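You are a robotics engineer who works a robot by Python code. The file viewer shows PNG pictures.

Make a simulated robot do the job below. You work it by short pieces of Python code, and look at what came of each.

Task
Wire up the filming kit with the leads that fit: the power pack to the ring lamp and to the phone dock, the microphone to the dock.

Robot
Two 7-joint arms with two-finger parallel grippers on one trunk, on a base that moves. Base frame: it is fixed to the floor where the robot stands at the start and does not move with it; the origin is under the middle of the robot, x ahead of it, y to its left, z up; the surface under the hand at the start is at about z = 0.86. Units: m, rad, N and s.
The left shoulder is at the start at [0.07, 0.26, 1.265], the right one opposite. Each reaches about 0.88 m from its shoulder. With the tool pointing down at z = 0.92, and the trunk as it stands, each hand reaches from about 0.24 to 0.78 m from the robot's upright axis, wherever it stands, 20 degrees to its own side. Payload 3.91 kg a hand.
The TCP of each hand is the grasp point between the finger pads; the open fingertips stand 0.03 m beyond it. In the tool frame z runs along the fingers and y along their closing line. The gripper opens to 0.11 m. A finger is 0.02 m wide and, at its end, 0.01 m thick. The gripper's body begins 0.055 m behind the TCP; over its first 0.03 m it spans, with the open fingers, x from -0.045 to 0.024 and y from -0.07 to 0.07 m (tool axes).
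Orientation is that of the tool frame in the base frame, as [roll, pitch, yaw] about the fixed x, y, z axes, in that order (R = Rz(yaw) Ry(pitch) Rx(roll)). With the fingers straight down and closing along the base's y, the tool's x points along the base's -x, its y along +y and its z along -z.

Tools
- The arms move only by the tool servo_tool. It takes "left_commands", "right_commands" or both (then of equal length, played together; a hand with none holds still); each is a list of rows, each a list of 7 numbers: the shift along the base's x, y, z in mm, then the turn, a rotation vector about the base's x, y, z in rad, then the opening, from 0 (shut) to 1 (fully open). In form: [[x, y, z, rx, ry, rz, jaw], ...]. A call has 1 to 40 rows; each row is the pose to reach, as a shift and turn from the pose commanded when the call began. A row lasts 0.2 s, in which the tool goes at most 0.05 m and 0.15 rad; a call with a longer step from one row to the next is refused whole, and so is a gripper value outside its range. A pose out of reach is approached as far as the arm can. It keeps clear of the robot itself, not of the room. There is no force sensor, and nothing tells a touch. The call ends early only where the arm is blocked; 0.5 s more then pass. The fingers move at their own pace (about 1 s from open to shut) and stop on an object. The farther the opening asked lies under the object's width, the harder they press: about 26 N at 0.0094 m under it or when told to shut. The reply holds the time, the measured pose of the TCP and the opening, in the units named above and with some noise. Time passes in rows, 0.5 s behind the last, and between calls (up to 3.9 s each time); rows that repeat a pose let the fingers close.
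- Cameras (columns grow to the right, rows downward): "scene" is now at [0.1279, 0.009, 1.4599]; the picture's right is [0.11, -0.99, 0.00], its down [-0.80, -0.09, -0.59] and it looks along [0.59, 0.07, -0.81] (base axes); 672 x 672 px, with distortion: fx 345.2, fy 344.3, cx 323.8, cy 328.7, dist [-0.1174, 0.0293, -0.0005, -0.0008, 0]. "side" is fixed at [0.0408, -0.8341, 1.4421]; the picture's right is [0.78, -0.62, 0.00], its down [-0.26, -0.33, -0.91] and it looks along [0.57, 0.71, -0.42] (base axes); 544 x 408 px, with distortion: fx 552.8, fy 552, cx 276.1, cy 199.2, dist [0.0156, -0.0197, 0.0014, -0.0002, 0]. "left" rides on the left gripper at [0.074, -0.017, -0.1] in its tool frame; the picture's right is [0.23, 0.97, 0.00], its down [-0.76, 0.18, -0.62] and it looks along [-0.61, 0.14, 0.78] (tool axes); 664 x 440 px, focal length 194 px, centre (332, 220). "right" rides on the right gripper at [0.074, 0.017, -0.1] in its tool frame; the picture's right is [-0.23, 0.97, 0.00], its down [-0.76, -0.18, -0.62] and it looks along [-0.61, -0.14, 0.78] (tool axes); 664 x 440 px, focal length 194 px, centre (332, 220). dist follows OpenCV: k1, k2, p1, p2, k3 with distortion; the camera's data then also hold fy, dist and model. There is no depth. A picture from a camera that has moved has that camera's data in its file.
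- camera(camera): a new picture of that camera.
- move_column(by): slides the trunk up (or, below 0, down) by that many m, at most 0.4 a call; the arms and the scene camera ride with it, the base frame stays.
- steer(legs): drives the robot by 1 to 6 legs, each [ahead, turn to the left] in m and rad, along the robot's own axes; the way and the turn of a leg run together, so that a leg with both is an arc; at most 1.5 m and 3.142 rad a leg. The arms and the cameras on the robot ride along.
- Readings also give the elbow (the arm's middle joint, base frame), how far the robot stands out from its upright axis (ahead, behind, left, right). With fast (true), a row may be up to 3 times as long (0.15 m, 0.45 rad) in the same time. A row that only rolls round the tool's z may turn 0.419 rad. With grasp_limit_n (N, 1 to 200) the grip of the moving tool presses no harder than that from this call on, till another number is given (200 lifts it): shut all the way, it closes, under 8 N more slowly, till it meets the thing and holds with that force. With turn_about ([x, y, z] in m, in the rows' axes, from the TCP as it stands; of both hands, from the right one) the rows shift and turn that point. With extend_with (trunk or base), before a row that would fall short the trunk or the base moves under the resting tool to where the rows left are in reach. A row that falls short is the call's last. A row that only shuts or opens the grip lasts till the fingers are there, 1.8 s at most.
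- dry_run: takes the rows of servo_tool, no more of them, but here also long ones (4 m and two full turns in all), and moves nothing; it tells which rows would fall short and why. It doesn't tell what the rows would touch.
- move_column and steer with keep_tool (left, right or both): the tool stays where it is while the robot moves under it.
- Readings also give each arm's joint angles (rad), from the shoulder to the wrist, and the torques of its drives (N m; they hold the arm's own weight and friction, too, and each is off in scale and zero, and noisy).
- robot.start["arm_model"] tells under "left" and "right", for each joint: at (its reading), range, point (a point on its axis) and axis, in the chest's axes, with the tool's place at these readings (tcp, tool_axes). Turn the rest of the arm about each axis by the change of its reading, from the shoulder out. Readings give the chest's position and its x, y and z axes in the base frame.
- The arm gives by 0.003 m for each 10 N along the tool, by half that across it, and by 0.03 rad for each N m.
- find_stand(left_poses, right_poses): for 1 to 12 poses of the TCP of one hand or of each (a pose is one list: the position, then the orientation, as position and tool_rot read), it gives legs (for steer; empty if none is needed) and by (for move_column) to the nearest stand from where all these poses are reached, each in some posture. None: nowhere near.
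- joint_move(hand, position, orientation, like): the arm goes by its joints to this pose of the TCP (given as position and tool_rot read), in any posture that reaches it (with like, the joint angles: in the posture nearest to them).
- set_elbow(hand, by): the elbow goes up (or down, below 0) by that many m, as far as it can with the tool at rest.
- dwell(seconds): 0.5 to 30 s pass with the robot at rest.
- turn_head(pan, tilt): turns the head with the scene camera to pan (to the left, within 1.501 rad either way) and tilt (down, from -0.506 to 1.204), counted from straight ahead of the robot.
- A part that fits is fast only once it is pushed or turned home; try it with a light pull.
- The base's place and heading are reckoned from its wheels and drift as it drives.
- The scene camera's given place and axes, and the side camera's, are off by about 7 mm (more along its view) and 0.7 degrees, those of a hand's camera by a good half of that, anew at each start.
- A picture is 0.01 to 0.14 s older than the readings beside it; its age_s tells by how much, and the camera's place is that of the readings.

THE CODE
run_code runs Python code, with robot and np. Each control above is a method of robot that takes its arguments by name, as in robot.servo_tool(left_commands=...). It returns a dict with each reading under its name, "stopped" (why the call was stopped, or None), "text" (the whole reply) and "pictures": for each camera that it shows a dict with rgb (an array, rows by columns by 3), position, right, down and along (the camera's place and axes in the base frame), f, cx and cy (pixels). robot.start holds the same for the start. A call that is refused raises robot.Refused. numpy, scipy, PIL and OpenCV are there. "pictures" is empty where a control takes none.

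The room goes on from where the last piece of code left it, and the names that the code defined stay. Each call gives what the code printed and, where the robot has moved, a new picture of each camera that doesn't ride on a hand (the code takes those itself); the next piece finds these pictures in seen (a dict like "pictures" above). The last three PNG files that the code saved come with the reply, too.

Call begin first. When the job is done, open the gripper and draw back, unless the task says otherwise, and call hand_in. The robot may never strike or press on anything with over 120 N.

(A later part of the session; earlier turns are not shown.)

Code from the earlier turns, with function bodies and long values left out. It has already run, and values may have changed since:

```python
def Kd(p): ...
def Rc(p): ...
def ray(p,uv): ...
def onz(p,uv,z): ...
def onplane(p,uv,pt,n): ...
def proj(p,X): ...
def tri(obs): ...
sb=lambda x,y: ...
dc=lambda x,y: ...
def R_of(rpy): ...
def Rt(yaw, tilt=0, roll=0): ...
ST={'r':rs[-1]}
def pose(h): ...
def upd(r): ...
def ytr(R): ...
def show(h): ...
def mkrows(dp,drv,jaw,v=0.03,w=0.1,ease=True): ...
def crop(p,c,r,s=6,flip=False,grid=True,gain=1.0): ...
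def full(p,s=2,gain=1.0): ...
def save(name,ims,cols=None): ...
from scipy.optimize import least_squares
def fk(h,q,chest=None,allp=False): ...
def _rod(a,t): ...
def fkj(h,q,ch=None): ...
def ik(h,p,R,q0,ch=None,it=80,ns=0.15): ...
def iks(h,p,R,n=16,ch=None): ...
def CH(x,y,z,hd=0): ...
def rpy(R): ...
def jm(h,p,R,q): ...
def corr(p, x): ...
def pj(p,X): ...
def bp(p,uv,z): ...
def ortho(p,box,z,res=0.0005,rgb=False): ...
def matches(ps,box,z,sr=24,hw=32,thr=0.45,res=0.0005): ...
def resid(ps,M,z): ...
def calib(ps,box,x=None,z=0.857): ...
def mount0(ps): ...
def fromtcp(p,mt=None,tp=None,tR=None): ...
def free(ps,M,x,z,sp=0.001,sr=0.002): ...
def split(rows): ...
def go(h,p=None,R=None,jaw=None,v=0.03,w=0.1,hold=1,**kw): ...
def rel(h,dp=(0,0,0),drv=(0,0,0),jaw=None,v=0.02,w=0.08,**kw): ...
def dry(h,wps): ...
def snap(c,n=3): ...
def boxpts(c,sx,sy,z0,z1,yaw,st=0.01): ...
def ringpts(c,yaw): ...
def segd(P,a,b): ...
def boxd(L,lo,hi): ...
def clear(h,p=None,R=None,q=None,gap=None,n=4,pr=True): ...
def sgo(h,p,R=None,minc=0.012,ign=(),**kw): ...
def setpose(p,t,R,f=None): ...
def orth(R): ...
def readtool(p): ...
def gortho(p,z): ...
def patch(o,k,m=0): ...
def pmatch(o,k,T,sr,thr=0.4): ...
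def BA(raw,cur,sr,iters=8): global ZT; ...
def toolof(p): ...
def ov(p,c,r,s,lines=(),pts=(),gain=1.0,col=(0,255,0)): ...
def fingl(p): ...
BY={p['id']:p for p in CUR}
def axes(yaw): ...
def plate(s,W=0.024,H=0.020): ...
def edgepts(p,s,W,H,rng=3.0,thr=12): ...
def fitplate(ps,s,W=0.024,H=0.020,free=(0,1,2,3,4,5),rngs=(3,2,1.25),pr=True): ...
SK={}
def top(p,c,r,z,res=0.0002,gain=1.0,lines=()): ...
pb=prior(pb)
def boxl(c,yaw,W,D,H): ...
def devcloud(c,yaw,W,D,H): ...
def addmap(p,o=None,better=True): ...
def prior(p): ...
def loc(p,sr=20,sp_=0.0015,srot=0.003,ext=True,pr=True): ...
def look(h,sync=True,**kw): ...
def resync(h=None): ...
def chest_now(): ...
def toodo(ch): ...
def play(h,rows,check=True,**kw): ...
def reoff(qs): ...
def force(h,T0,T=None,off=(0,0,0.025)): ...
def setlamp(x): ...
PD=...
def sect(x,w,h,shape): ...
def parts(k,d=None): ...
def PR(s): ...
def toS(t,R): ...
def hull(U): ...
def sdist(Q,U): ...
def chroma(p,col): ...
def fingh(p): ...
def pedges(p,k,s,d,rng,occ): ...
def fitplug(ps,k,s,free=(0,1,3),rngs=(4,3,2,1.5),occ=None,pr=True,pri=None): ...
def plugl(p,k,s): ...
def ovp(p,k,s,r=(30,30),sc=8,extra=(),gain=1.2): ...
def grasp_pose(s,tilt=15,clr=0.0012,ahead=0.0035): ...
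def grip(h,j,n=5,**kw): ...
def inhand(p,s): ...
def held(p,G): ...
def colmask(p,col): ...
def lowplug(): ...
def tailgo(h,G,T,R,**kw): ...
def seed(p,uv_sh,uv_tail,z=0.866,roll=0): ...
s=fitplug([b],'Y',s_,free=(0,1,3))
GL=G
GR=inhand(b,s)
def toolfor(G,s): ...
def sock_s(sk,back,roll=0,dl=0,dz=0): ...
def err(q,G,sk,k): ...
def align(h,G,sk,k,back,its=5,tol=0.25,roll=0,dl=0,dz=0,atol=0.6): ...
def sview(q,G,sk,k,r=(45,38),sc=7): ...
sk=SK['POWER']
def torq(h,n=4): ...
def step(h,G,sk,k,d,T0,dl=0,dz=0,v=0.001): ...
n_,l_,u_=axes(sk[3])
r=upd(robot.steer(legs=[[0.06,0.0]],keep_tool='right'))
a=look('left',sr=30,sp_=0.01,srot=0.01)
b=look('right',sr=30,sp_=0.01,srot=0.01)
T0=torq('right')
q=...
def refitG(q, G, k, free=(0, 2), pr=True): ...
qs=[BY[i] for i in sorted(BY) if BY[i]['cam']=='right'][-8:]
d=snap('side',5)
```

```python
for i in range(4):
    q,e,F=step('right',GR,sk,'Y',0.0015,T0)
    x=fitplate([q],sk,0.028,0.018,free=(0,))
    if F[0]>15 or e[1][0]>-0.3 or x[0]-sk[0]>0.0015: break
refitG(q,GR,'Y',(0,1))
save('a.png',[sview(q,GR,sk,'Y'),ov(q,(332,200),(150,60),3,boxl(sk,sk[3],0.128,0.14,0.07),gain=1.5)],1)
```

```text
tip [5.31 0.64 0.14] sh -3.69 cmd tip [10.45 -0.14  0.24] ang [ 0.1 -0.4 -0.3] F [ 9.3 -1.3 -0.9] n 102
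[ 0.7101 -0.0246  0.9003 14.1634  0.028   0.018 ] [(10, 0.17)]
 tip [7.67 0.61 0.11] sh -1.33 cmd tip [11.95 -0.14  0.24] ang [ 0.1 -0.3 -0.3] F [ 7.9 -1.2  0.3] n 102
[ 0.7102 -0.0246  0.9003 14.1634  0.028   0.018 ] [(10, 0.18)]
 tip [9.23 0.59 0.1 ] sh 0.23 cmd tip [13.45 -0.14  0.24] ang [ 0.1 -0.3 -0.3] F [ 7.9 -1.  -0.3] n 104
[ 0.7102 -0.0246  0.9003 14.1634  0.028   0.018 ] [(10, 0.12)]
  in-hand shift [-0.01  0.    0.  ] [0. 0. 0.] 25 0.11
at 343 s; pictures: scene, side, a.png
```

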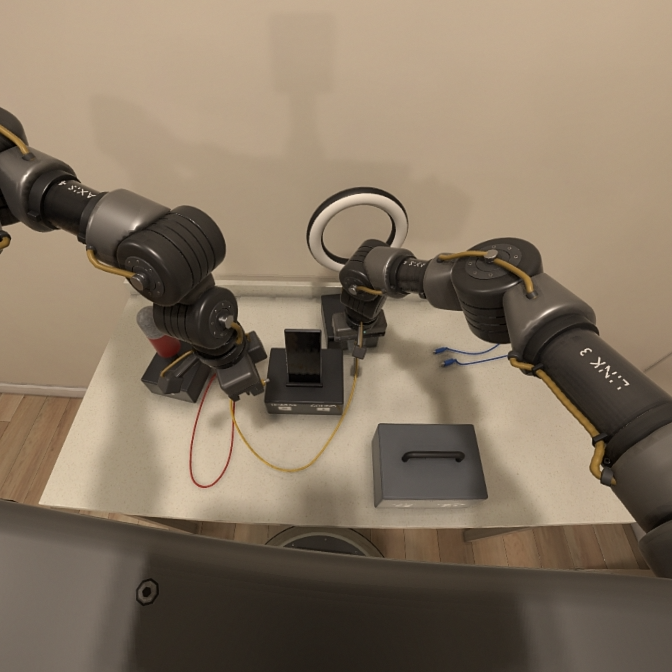

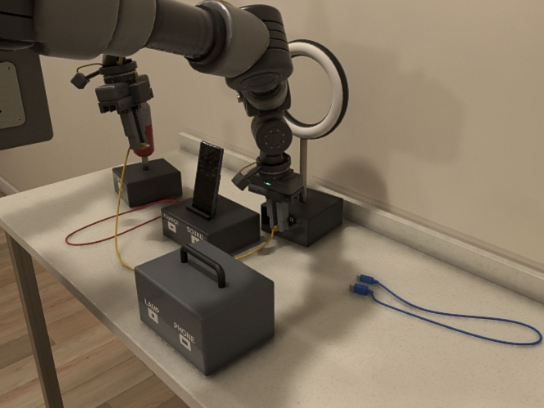

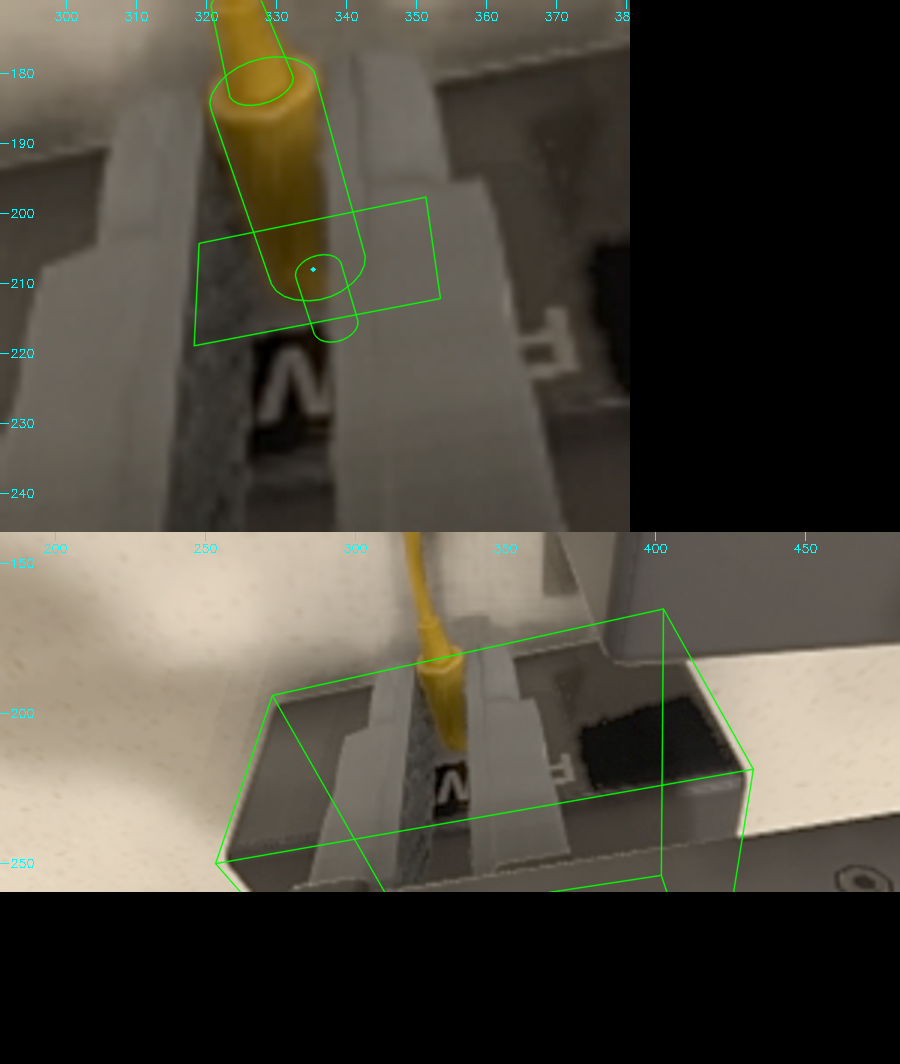

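```python
for i in range(3):
    q,e,F=step('right',GR,sk,'Y',0.0012,T0)
    x=fitplate([q],sk,0.028,0.018,free=(0,))
    if F[0]>13 or x[0]-sk[0]>0.001: break
refitG(q,GR,'Y',(0,1))
```

```text
tip [9.58 0.58 0.11] sh 0.58 cmd tip [14.65 -0.14  0.24] ang [ 0.1 -0.3 -0.3] F [ 8.1 -0.6  0.4] n 106
[ 0.7101 -0.0246  0.9003 14.1634  0.028   0.018 ] [(10, 0.15)]
 tip [10.5   0.42  0.1 ] sh 1.50 cmd tip [15.85 -0.14  0.24] ang [ 0.  -0.4 -0.3] F [ 9.7 -0.9  0.3] n 108
[ 0.711  -0.0246  0.9003 14.1634  0.028   0.018 ] [(9, 0.11)]
  in-hand shift [-0.12  0.04  0.  ] [0. 0. 0.] 24 0.12
at 345 s; pictures: scene, side
```

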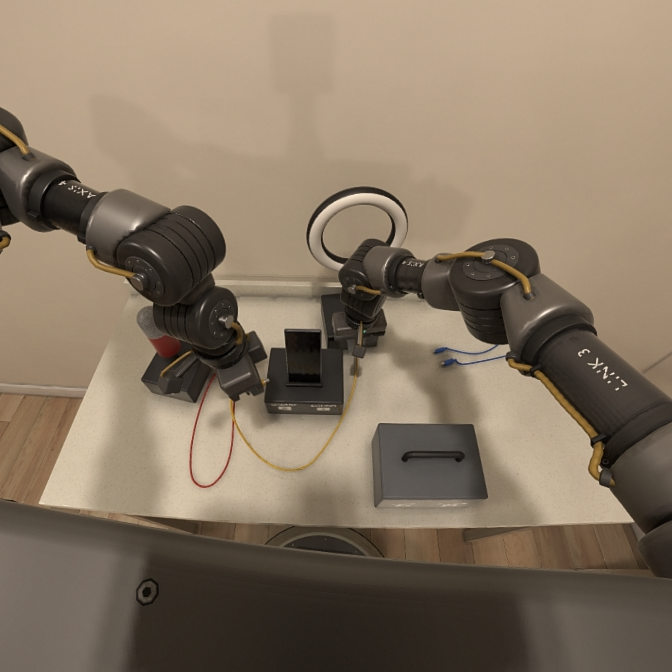

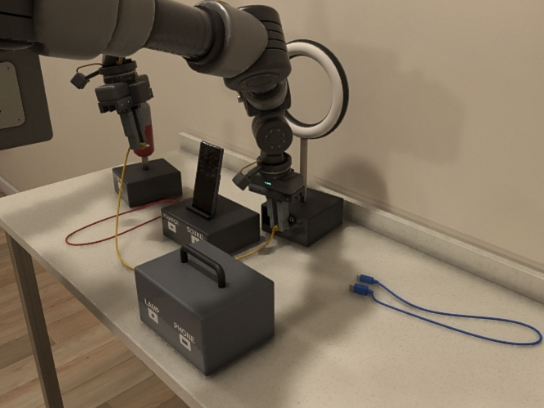

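```python
for d_ in(-0.0052,-0.001,-0.001):
    q,e,F=step('right',GR,sk,'Y',d_,T0,dl=0.0002)
    x=fitplate([q],sk,0.028,0.018,free=(0,))
```

```text
tip [10.52  0.42  0.14] sh 1.52 cmd tip [10.65  0.06  0.24] ang [-0.   0.2 -0.4] F [ 1.2 -0.1 -0.3] n 107
[ 0.711  -0.0246  0.9003 14.1634  0.028   0.018 ] [(9, 0.12)]
 tip [10.51  0.41  0.15] sh 1.51 cmd tip [9.65 0.26 0.24] ang [-0.1  0.3 -0.4] F [-1.5  0.1 -1.8] n 107
[ 0.711  -0.0246  0.9003 14.1634  0.028   0.018 ] [(9, 0.09)]
 tip [10.5   0.42  0.15] sh 1.50 cmd tip [8.65 0.46 0.24] ang [-0.1  0.4 -0.4] F [-4.5  0.6  1.7] n 107
[ 0.711  -0.0246  0.9003 14.1634  0.028   0.018 ] [(10, 0.18)]
at 350 s; pictures: scene, side
```

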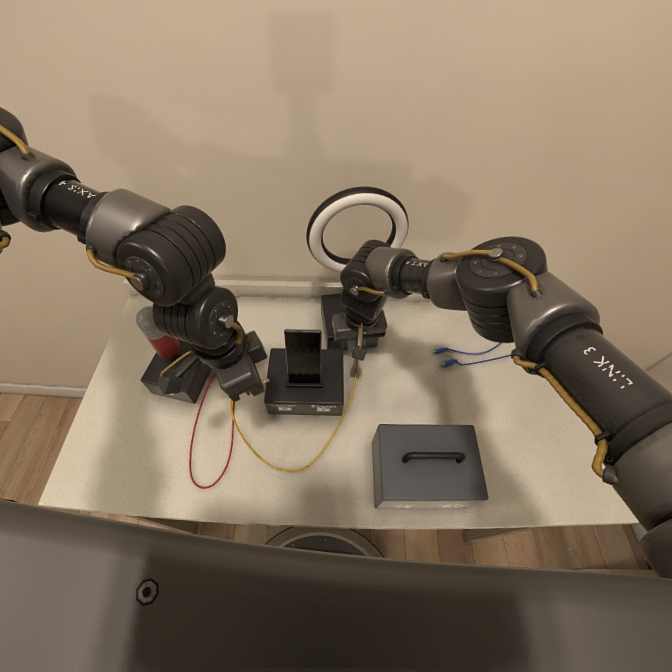

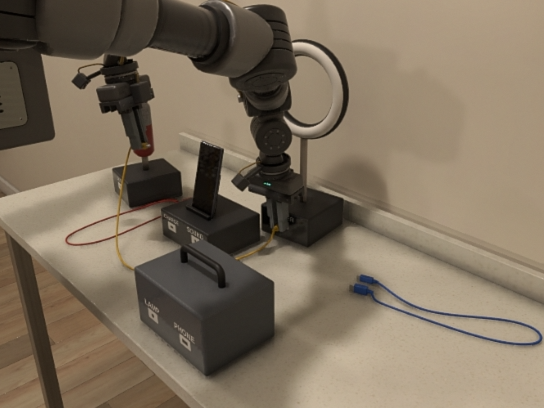

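```python
q,e,F=step('right',GR,sk,'Y',0.002,T0)
Ypow=held(q,GR)
grip('right',0.2,4)
rel('right',[0,0,0.05],v=0.01); look('right')
sgo('right',[0.685,-0.085,0.965],Rt(70,15),jaw=0.6,minc=0.008); a=look('right')
SK['POWER']=fitplate([a],SK['POWER'],0.028,0.018,free=(0,1)); setlamp(SK['POWER'])
s=fitplug([a],'Y',Ypow,free=(0,1,4)); n_,l_,u_=axes(sk[3]); print(np.array([n_,l_,u_])@(s[:3]-SK['POWER'][:3])*1000)
save('a.png',[crop(a,pj(a,s[:3])[0][0],(50,40),8,gain=1.4),ovp(a,'Y',s,(50,40),8,[plate(SK['POWER'],0.028,0.018)])])
```

```text
tip [10.49  0.43  0.15] sh 1.49 cmd tip [10.65  0.46  0.24] ang [-0.   0.3 -0.3] F [-2.7  0.   1.9] n 107
right gap 0.0217
loc right 127 n 126 / 129 px 0.10 tool [ 0.6941 -0.029   0.9782] [13.45  6.4  -0.42] -cmd mm [ 0.1 -0.3  1. ] -read [ 0.4 -0.9  0.9]
Traceback (most recent call last):
  File "code60", line 6, in <module>
    sgo('right',[0.685,-0.085,0.965],Rt(70,15),jaw=0.6,minc=0.008); a=look('right')
    ~~~^^^^^^^^^^^^^^^^^^^^^^^^^^^^^^^^^^^^^^^^^^^^^^^^^^^^^^^^^^^
  File "code19", line 11, in sgo
    if worst[0]<minc: raise RuntimeError('clearance '+str(worst))
                      ^^^^^^^^^^^^^^^^^^^^^^^^^^^^^^^^^^^^^^^^^^^
RuntimeError: clearance (0.007, 'lamp', 'fing')
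at 355 s; pictures: scene, side
```

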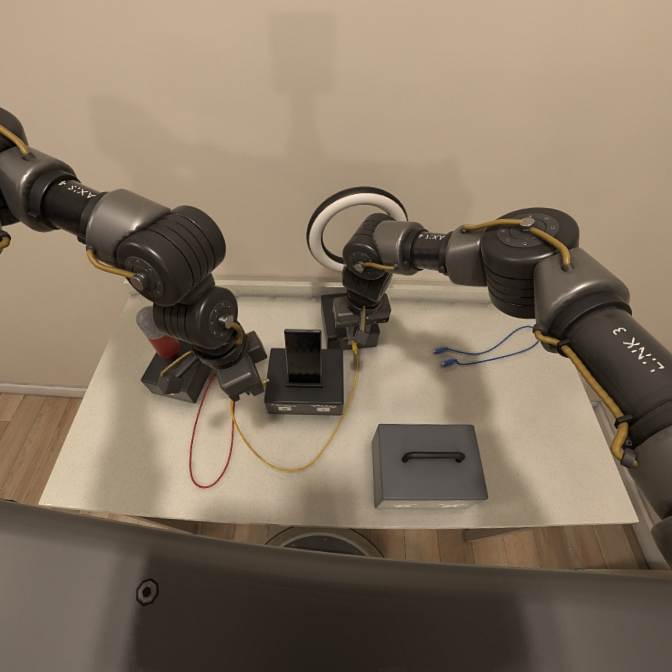

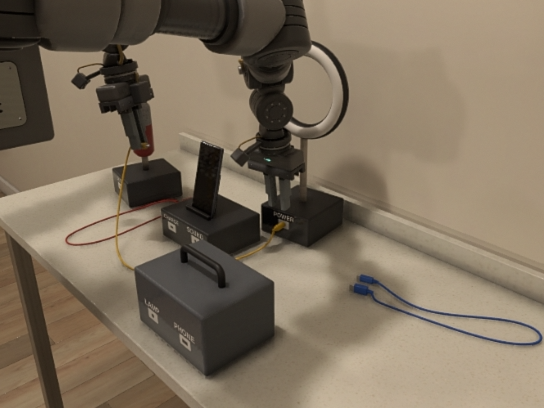

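```python
sgo('right',[0.675,-0.08,0.99],Rt(40,10),jaw=0.0)
sgo('right',[0.665,-0.07,0.965],Rt(80,15)); a=look('right')
SK['POWER']=fitplate([a],SK['POWER'],0.028,0.018,free=(0,1)); setlamp(SK['POWER'])
s=fitplug([a],'Y',Ypow,free=(0,1,4)); n_,l_,u_=axes(sk[3]); print(np.array([n_,l_,u_])@(s[:3]-SK['POWER'][:3])*1000)
save('a.png',[crop(a,pj(a,s[:3])[0][0],(50,40),8,gain=1.4),ov(a,pj(a,s[:3])[0][0],(50,40),8,plugl(a,'Y',s)+[plate(SK['POWER'],0.028,0.018)],gain=1.4)])
```

```text
right at [ 0.675 -0.08   0.99 ] [40. 10.  0.] path (0.026, 'lamp', 'fing') now (0.042, 'lamp', 'fing')
right at [ 0.665 -0.07   0.965] [80. 15.  0.] path (0.032, 'lamp', 'fing') now (0.033, 'lamp', 'fing')
loc right 128 n 90 / 90 px 0.10 tool [ 0.6654 -0.0701  0.9635] [79.87 14.9   0.4 ] -cmd mm [ 0.4 -0.1 -1.5] -read [ 0.5 -1.3  0.5]
[ 0.7109 -0.0249  0.9003 14.1634  0.028   0.018 ] [(24, 0.11)]
Y [ 0.7112 -0.0242  0.9004 14.1137  2.3582 -0.347 ] [26.  11.3 11.3 10. ] [(15, 0.05)]
[0.3877 0.5709 0.1062]
at 359 s; pictures: scene, side, a.png
```

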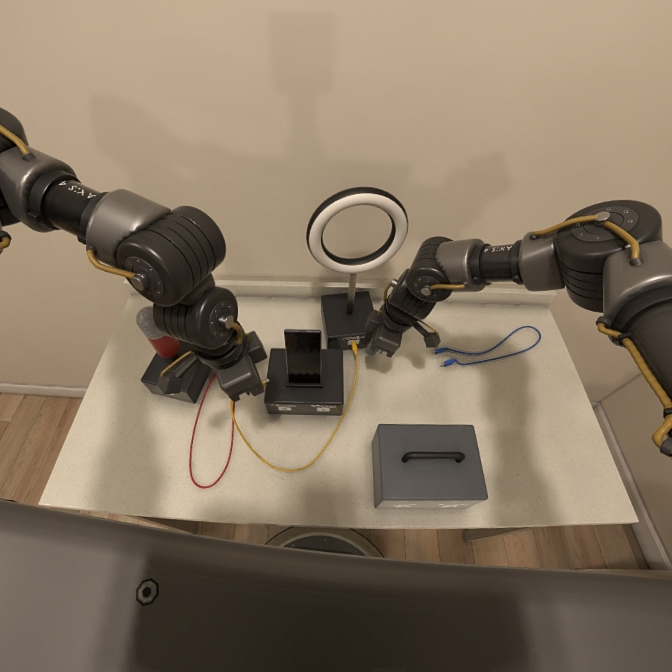

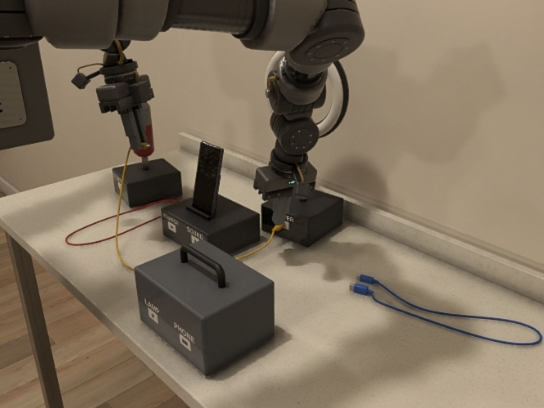

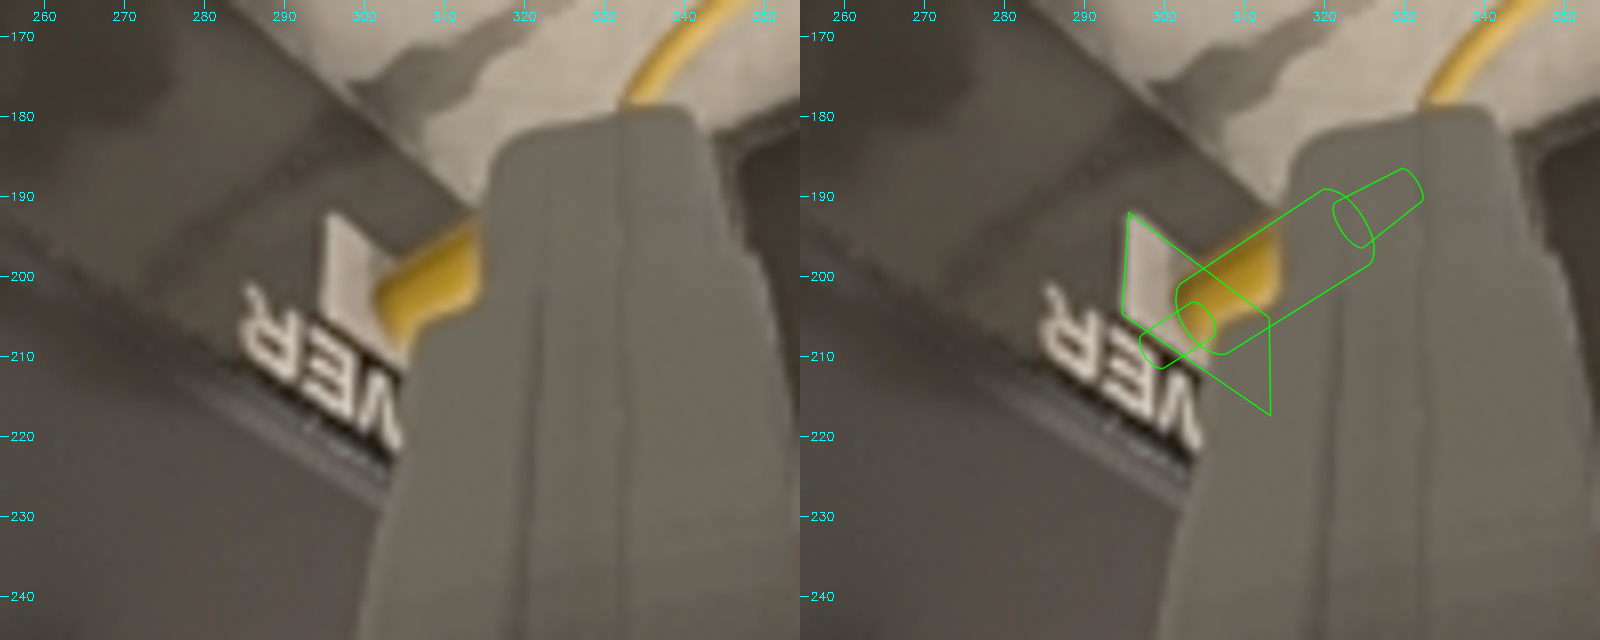

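```python
for z in(0.1,0.25):
    print(z,[onz(pb,uv,z).round(2) for uv in[(453,107),(497,135),(590,0),(640,47)]])
print([onz(pb,uv,0.0).round(2) for uv in[(492,207),(563,180),(583,187),(645,163)]])
print(ST['r']['stands out'])
for bx in(-0.05,-0.12):
    ch=CH(bx,0,1.413)
    for h,p,R in[('left',[0.325,-0.145,0.927],Rt(4.7,3)),('right',[0.32,-0.145,0.927],Rt(4.7,15)),('right',[0.325,-0.235,0.927],Rt(4.7,15))]:
        q,e,mg=ik(h,np.array(p),R,ST['r'][h+'_joint angles'],ch); print(bx,h,q.round(2),round(e,4),round(mg,2),fkj(h,q,ch)[3][3].round(2))
```

```text
0.1 [array([-0.69, -0.11,  0.1 ]), array([-1.32, -0.16,  0.1 ]), array([-0.7 , -0.71,  0.1 ]), array([-1.28, -0.85,  0.1 ])]
0.25 [array([-0.51, -0.14,  0.25]), array([-1.06, -0.19,  0.25]), array([-0.52, -0.66,  0.25]), array([-1.03, -0.78,  0.25])]
[array([-3.66,  0.6 ,  0.  ]), array([-3.59, -0.29,  0.  ]), array([-4.36, -0.42,  0.  ]), array([-4.17, -0.98,  0.  ])]
[0.622, 0.284, 0.474, 0.374]
-0.05 left [ 0.97 -0.39 -1.58  1.   -1.44 -0.63  3.  ] 0.0024 0.0 [0.3  0.09 1.22]
-0.05 right [ 1.07  0.38 -1.83  2.02 -1.36 -0.88  3.  ] 0.0362 0.0 [ 0.33 -0.37  1.23]
-0.05 right [ 1.05  0.69 -1.81  2.08 -1.12 -0.88  2.74] 0.0 0.26 [ 0.29 -0.48  1.25]
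-0.12 left [ 0.58 -0.4  -0.64  0.9  -0.98 -1.55  1.81] 0.0161 0.0 [0.16 0.1  1.14]
-0.12 right [ 1.13  0.4  -1.8   1.83 -1.18 -0.74  2.83] 0.0 0.17 [ 0.27 -0.38  1.25]
-0.12 right [ 1.05  0.67 -1.68  1.88 -1.09 -0.74  2.54] 0.0 0.37 [ 0.22 -0.47  1.25]
at 359 s; pictures: none, as the robot has not moved
```

```python
sgo('right',[0.65,-0.14,1.03],Rt(60,12))
sgo('right',[0.62,-0.30,1.12],Rt(30,10))
r=upd(robot.steer(legs=[[-0.22,0.0]])); print(r['robot x, y, heading'],r['chest position']); resync()
a=look('left',sr=30,sp_=0.01,srot=0.01);b=look('right',sr=30,sp_=0.01,srot=0.01);reoff([q for q in(a,b) if q['n']>8]);resync()
show('left');show('right')
sgo('right',[0.29,-0.26,1.06],Rt(15,10)); c=look('right')
save('a.png',[crop(p,(332,140),(332,140),2) for p in(a,c)],1)
```

```text
right at [ 0.65 -0.14  1.03] [60. 12.  0.] path (0.046, 'lamp', 'fing') now (0.082, 'ring', 'body')
right at [ 0.62 -0.3   1.12] [30. 10.  0.] path (0.098, 'ring', 'body') now (0.166, 'pack', 'fing')
[-0.1164, -0.004, 0.002] [-0.1213, -0.0007, 1.4183]
loc left 129 n 47 / 47 px 0.07 tool [0.2572 0.1465 1.1107] [-60.21  10.41  -0.25] -cmd mm [ 0.1 -0.  -0.2] -read [ 0.  -0.3  0.2]
loc right 130 n 24 / 24 px 0.05 tool [ 0.3972 -0.3008  1.1197] [30.27 10.54 -0.34] -cmd mm [-0.9 -1.7 -1.6] -read [-0.4 -1.3 -1.3]
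offs [-0.0001  0.0006  0.    ] -0.15525510747536928
left [0.2566 0.1458 1.1109] ytr [-59.91  10.14  -0.03] gap 0.0107 q [1.672, 0.454, -1.934, 2.363, -1.15, -0.284, 2.367] elb [0.3011, 0.3987, 1.4418]
right [ 0.3988 -0.2994  1.1213] ytr [30.31 10.2  -0.2 ] gap 0.0002 q [1.805, 0.759, -2.093, 1.916, -1.033, -0.061, 2.162] elb [0.2396, -0.5052, 1.4697]
right at [ 0.29 -0.26  1.06] [15. 10.  0.] path (0.075, 'pack', 'fing') now (0.075, 'pack', 'fing')
LOC FAIL 2 32
at 368 s; pictures: scene, side, a.png
```

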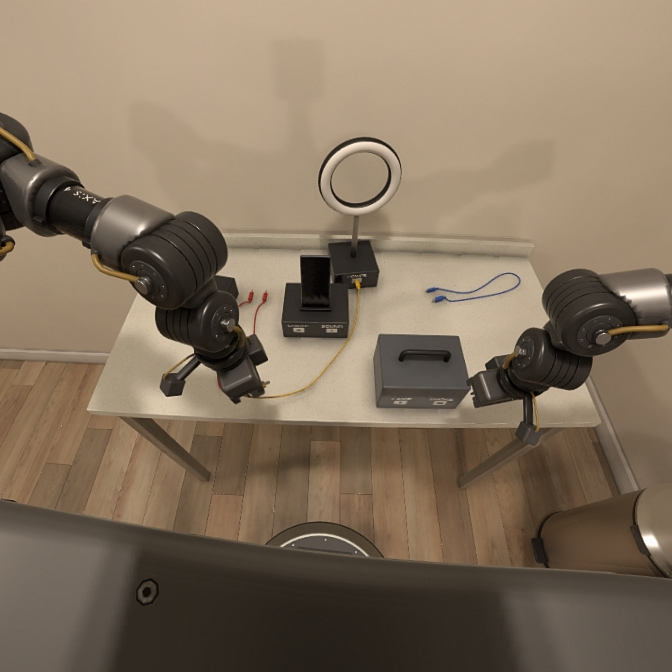

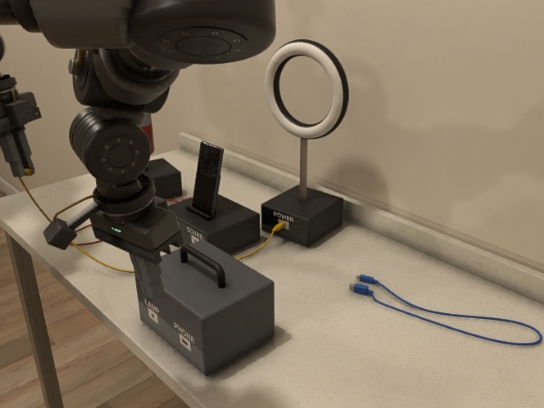

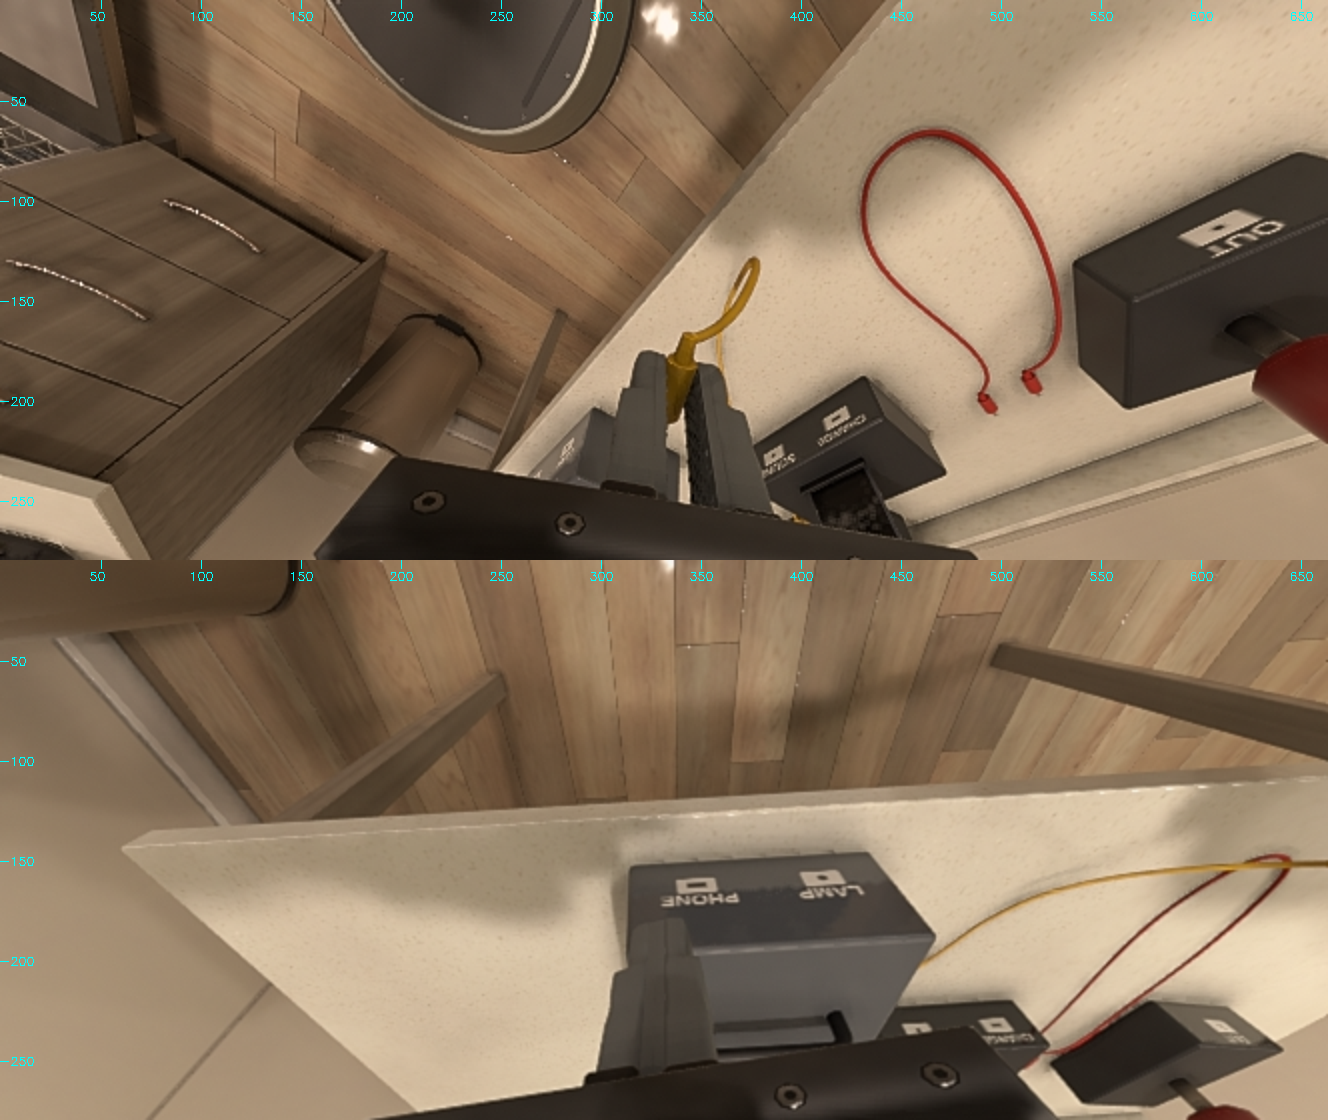

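```python
sgo('right',[0.36,-0.36,1.06],Rt(15,5))
tailgo('left',GL,[0.29,0.13,1.0],Rt(-50,8),v=0.012,w=0.05)
S_=np.array([0.385,0.012,0.866,-12,0,0])
p,R=toolfor(GL,S_);print(dry('left',[(p+[-0.02,0.03,0.06],Rt(-25,4)),(p+[0,0,0.03],R),(p,R)]))
sgo('left',p+[-0.02,0.03,0.06],Rt(-25,4),v=0.012,w=0.05); a=look('left'); show('left')
save('a.png',crop(a,(332,140),(332,140),2))
```

```text
right at [ 0.36 -0.36  1.06] [15.  5.  0.] path (0.064, 'pack', 'fing') now (0.085, 'pack', 'fing')
left at [0.3015 0.1164 1.0281] [-50.   8.   0.] path (0.185, 'pack', 'body') now (0.185, 'pack', 'body')
every row is in reach
left at [0.3501 0.0455 0.952 ] [-25.   4.   0.] path (0.061, 'pack', 'body') now (0.061, 'pack', 'body')
loc left 132 n 75 / 75 px 0.07 tool [0.3531 0.0446 0.9499] [-25.03   4.11  -0.2 ] -cmd mm [ 3.  -0.9 -2.1] -read [ 0.9  0.7 -0.6]
left [0.3516 0.0448 0.9503] ytr [-24.85   4.13  -0.15] gap 0.0107 q [1.314, 0.094, -1.951, 1.513, -1.107, -0.291, 2.545] elb [0.3149, 0.2654, 1.3134]
at 376 s; pictures: scene, side, a.png
```

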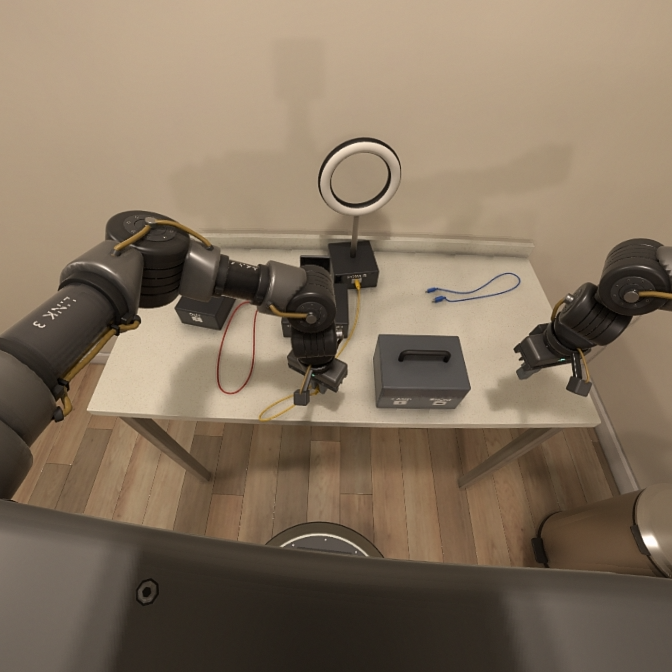

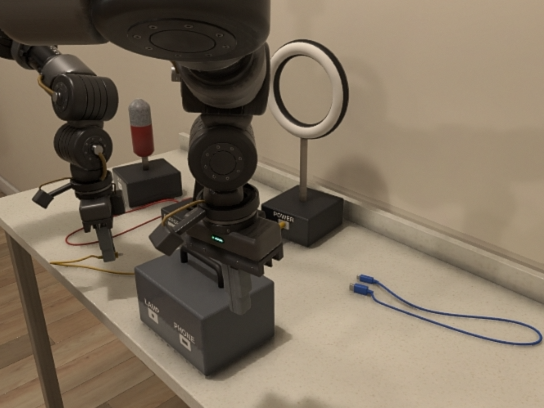

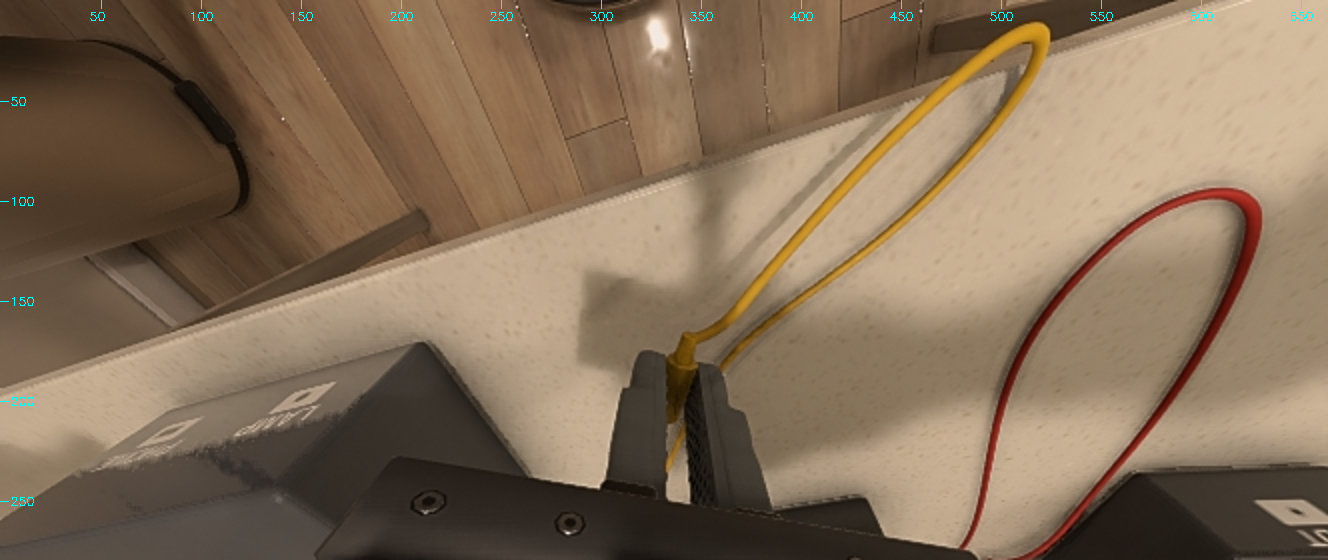

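```python
S_=np.array([0.450,0.075,0.8665,4,0,0])
p,R=toolfor(GL,S_);print(dry('left',[(p+[0,0,0.04],R),(p,R)]))
sgo('left',p+[0,0,0.035],R,v=0.012,w=0.05); a=look('left'); show('left')
save('a.png',[crop(a,(332,140),(332,140),2),top(a,(0.40,0.05),0.11,0.862,0.0004)],1)
```

```text
every row is in reach
left at [0.4347 0.0742 0.9275] [ 4.34  1.83 -0.37] path (0.063, 'pack', 'body') now (0.065, 'dock', 'body')
loc left 133 n 95 / 97 px 0.05 tool [0.435  0.075  0.9279] [ 4.32  1.82 -0.41] -cmd mm [0.2 0.7 0.4] -read [ 1.2  0.9 -0.1]
left [0.4337 0.0745 0.9281] ytr [ 4.49  1.78 -0.43] gap 0.0107 q [1.267, 0.061, -1.892, 1.075, -1.11, -0.138, 2.686] elb [0.311, 0.2534, 1.2992]
at 380 s; pictures: scene, side, a.png
```

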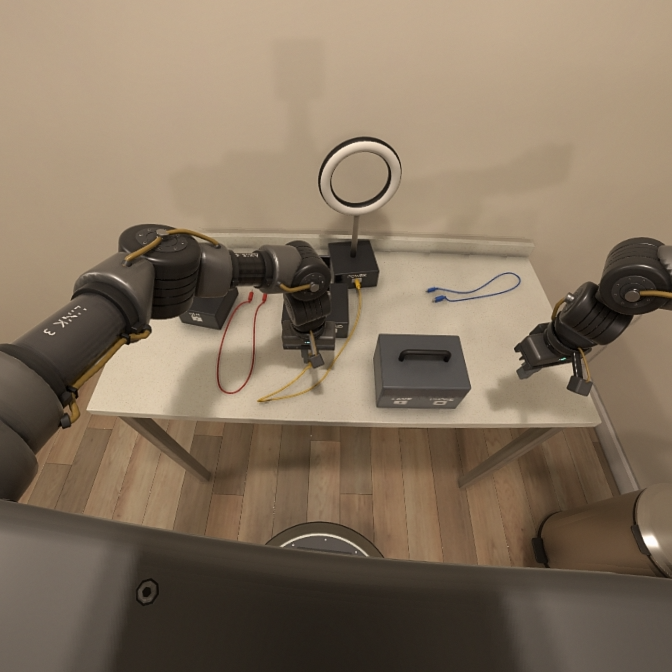

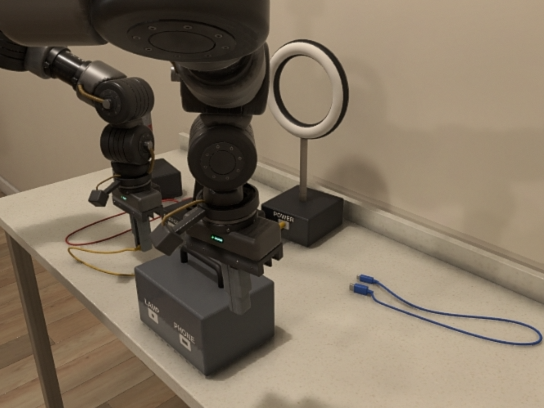

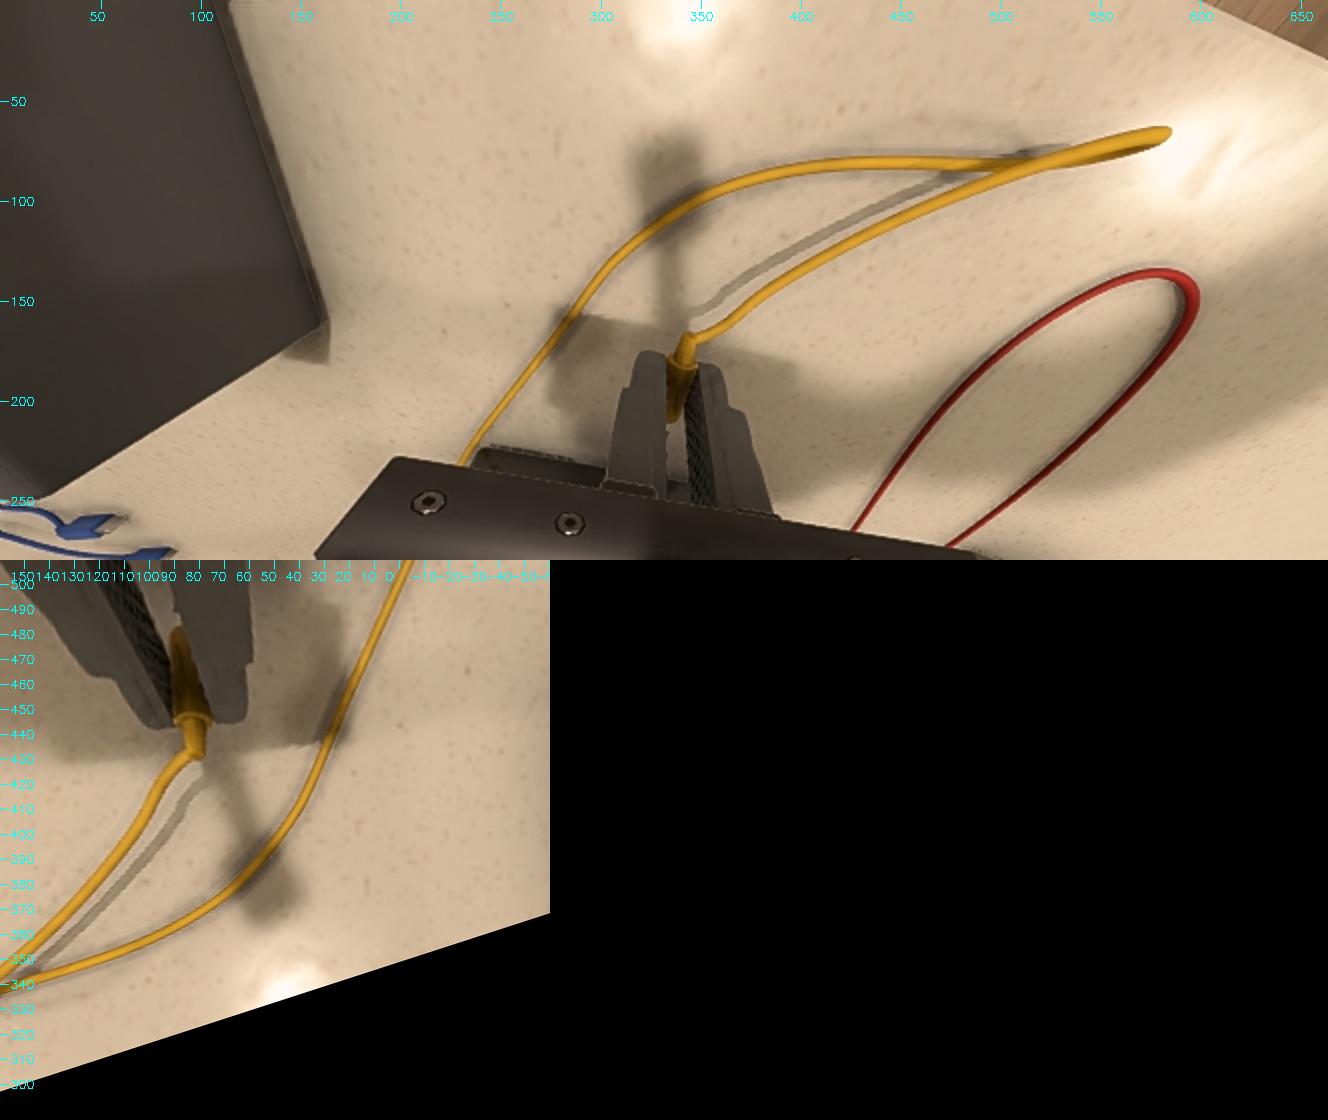

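```python
sgo('left',p,R,v=0.008)
play('left',[[0,0,0,0,0,0,j] for j in(0.08,0.11,0.14,0.17,0.2,0.25,0.25)],check=False); a=look('left')
rel('left',[0,0,0.06],v=0.012); b=look('left')
Y1=fitplug([b],'Y',S_,free=(0,1,3))
sgo('left',[0.42,0.13,1.0],Rt(-25,8)); c=look('left')
Y1=fitplug([b,c],'Y',Y1,free=(0,1,2,3,4))
save('a.png',[ovp(q,'Y',Y1,(50,40),5) for q in(a,b,c)])
sgo('left',[0.40,0.33,1.12],Rt(-30,10))
```

```text
left at [0.4347 0.0742 0.8925] [ 4.34  1.83 -0.37] path (0.045, 'dock', 'body') now (0.045, 'dock', 'body')
loc left 134 n 74 / 75 px 0.07 tool [0.435  0.0742 0.8917] [ 4.31  1.8  -0.39] -cmd mm [ 0.3 -0.  -0.8] -read [ 2.1  1.  -0.9]
loc left 135 n 100 / 102 px 0.05 tool [0.4352 0.075  0.9518] [ 4.33  1.81 -0.38] -cmd mm [0.1 0.7 0.1] -read [ 0.9  1.3 -0.1]
Y [0.449  0.0737 0.8665 2.5459 0.     0.    ] [26.  11.3 11.3 10. ] [(91, 0.09)]
left at [0.42 0.13 1.  ] [-25.   8.   0.] path (0.074, 'dock', 'fing') now (0.081, 'dock', 'fing')
loc left 136 n 128 / 128 px 0.07 tool [0.4194 0.1299 1.0006] [-24.74   7.91   0.31] -cmd mm [-0.6 -0.1  0.6] -read [ 1.4  0.3 -0.8]
Y [ 0.4492  0.0737  0.8661  2.3585 -0.3598  0.    ] [26.  11.3 11.3 10. ] [(90, 0.09), (73, 0.08)]
left at [0.4  0.33 1.12] [-30.  10.   0.] path (0.09, 'dock', 'fing') now (0.116, 'mic', 'body')
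at 391 s; pictures: scene, side, a.png
```

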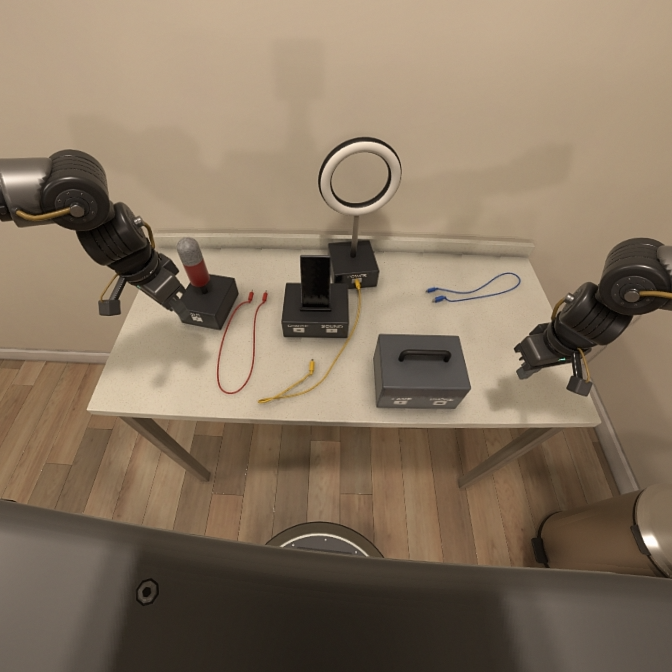

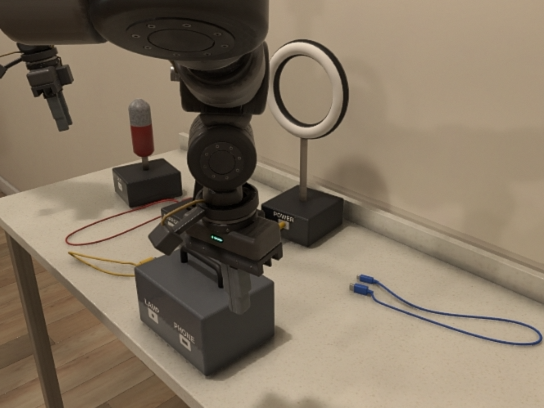

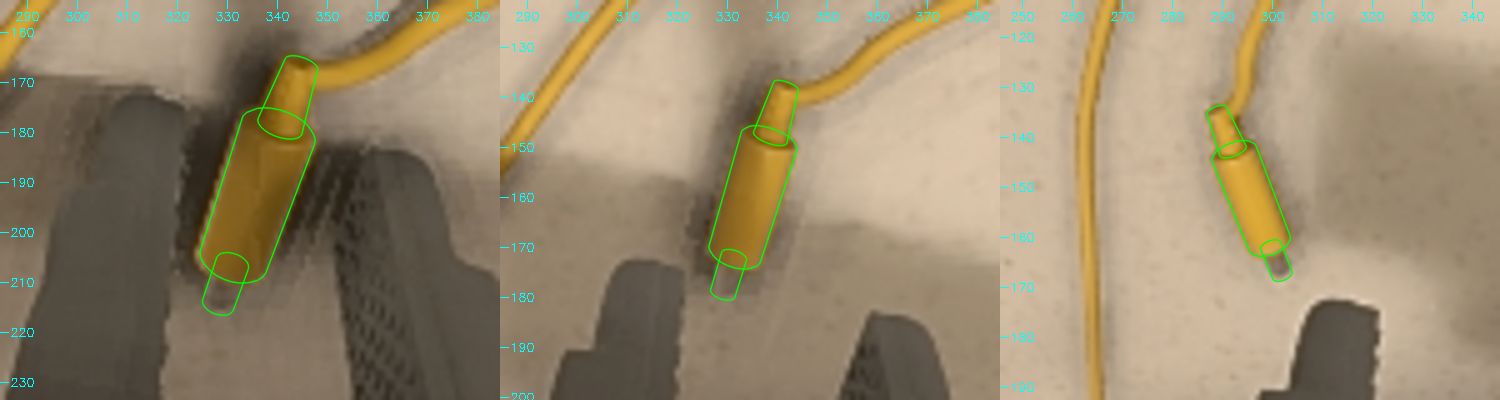

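```python
NEW=[]
for p,R in [([0.48,-0.39,0.98],Rt(20,0)),([0.40,-0.39,0.96],Rt(20,0)),([0.33,-0.35,0.95],Rt(40,10)),([0.29,-0.27,0.95],Rt(15,15)),([0.295,-0.185,0.935],Rt(5,22)),([0.295,-0.09,0.95],Rt(0,15)),([0.32,-0.02,0.96],Rt(5,5))]:
    try:
        sgo('right',p,R); NEW.append(look('right'))
    except RuntimeError as e: print(p,e)
show('right')
save('a.png',[crop(p,(332,140),(332,140),1) for p in NEW],2)
```

```text
right at [ 0.48 -0.39  0.98] [20. -0.  0.] path (0.07, 'pack', 'body') now (0.07, 'pack', 'body')
loc right 137 n 91 / 93 px 0.06 tool [ 0.4828 -0.39    0.978 ] [20.17  0.32  0.13] -cmd mm [ 2.8 -0.  -2. ] -read [ 1.6  0.8 -1.6]
right at [ 0.4  -0.39  0.96] [20. -0.  0.] path (0.05, 'pack', 'body') now (0.05, 'pack', 'body')
loc right 138 n 77 / 77 px 0.05 tool [ 0.4012 -0.3897  0.9594] [20.12 -0.27 -0.33] -cmd mm [ 1.2  0.3 -0.6] -read [ 1.3 -0.  -1.1]
right at [ 0.33 -0.35  0.95] [40. 10.  0.] path (0.039, 'pack', 'body') now (0.044, 'pack', 'body')
loc right 139 n 73 / 73 px 0.06 tool [ 0.3299 -0.3502  0.9499] [39.83  9.92  0.08] -cmd mm [-0.1 -0.2 -0.1] -read [ 4.   0.3 -1.1]
right at [ 0.29 -0.27  0.95] [15. 15.  0.] path (0.035, 'pack', 'fing') now (0.041, 'pack', 'fing')
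loc right 140 n 43 / 43 px 0.08 tool [ 0.2891 -0.271   0.9515] [15.4  15.03  0.12] -cmd mm [-0.9 -1.   1.5] -read [1.2 0.2 1.1]
right at [ 0.295 -0.185  0.935] [ 5. 22.  0.] path (0.029, 'pack', 'fing') now (0.029, 'pack', 'fing')
loc right 141 n 37 / 40 px 0.13 tool [ 0.294  -0.1831  0.9353] [ 4.61 21.63 -0.09] -cmd mm [-1.   1.9  0.3] -read [0.8 1.1 0.6]
[0.295, -0.09, 0.95] dry: right hand would fall short: row 4, 5, 6, 7 (row 4: joint 5, 7 at its end (1 is at the shoulder); short by 0.016 m and 0.017 rad; another posture of the arm reaches the last pose; with extend_with the robot looks for a place from which the rows are in reach)
[0.32, -0.02, 0.96] clearance (0.01, 'pack', 'fing')
right [ 0.2938 -0.1845  0.9339] ytr [ 4.71 21.72  0.08] gap 0.0002 q [1.203, 0.48, -2.037, 2.005, -0.993, -0.927, 2.882] elb [0.2703, -0.4117, 1.2819]
at 401 s; pictures: scene, side, a.png
```

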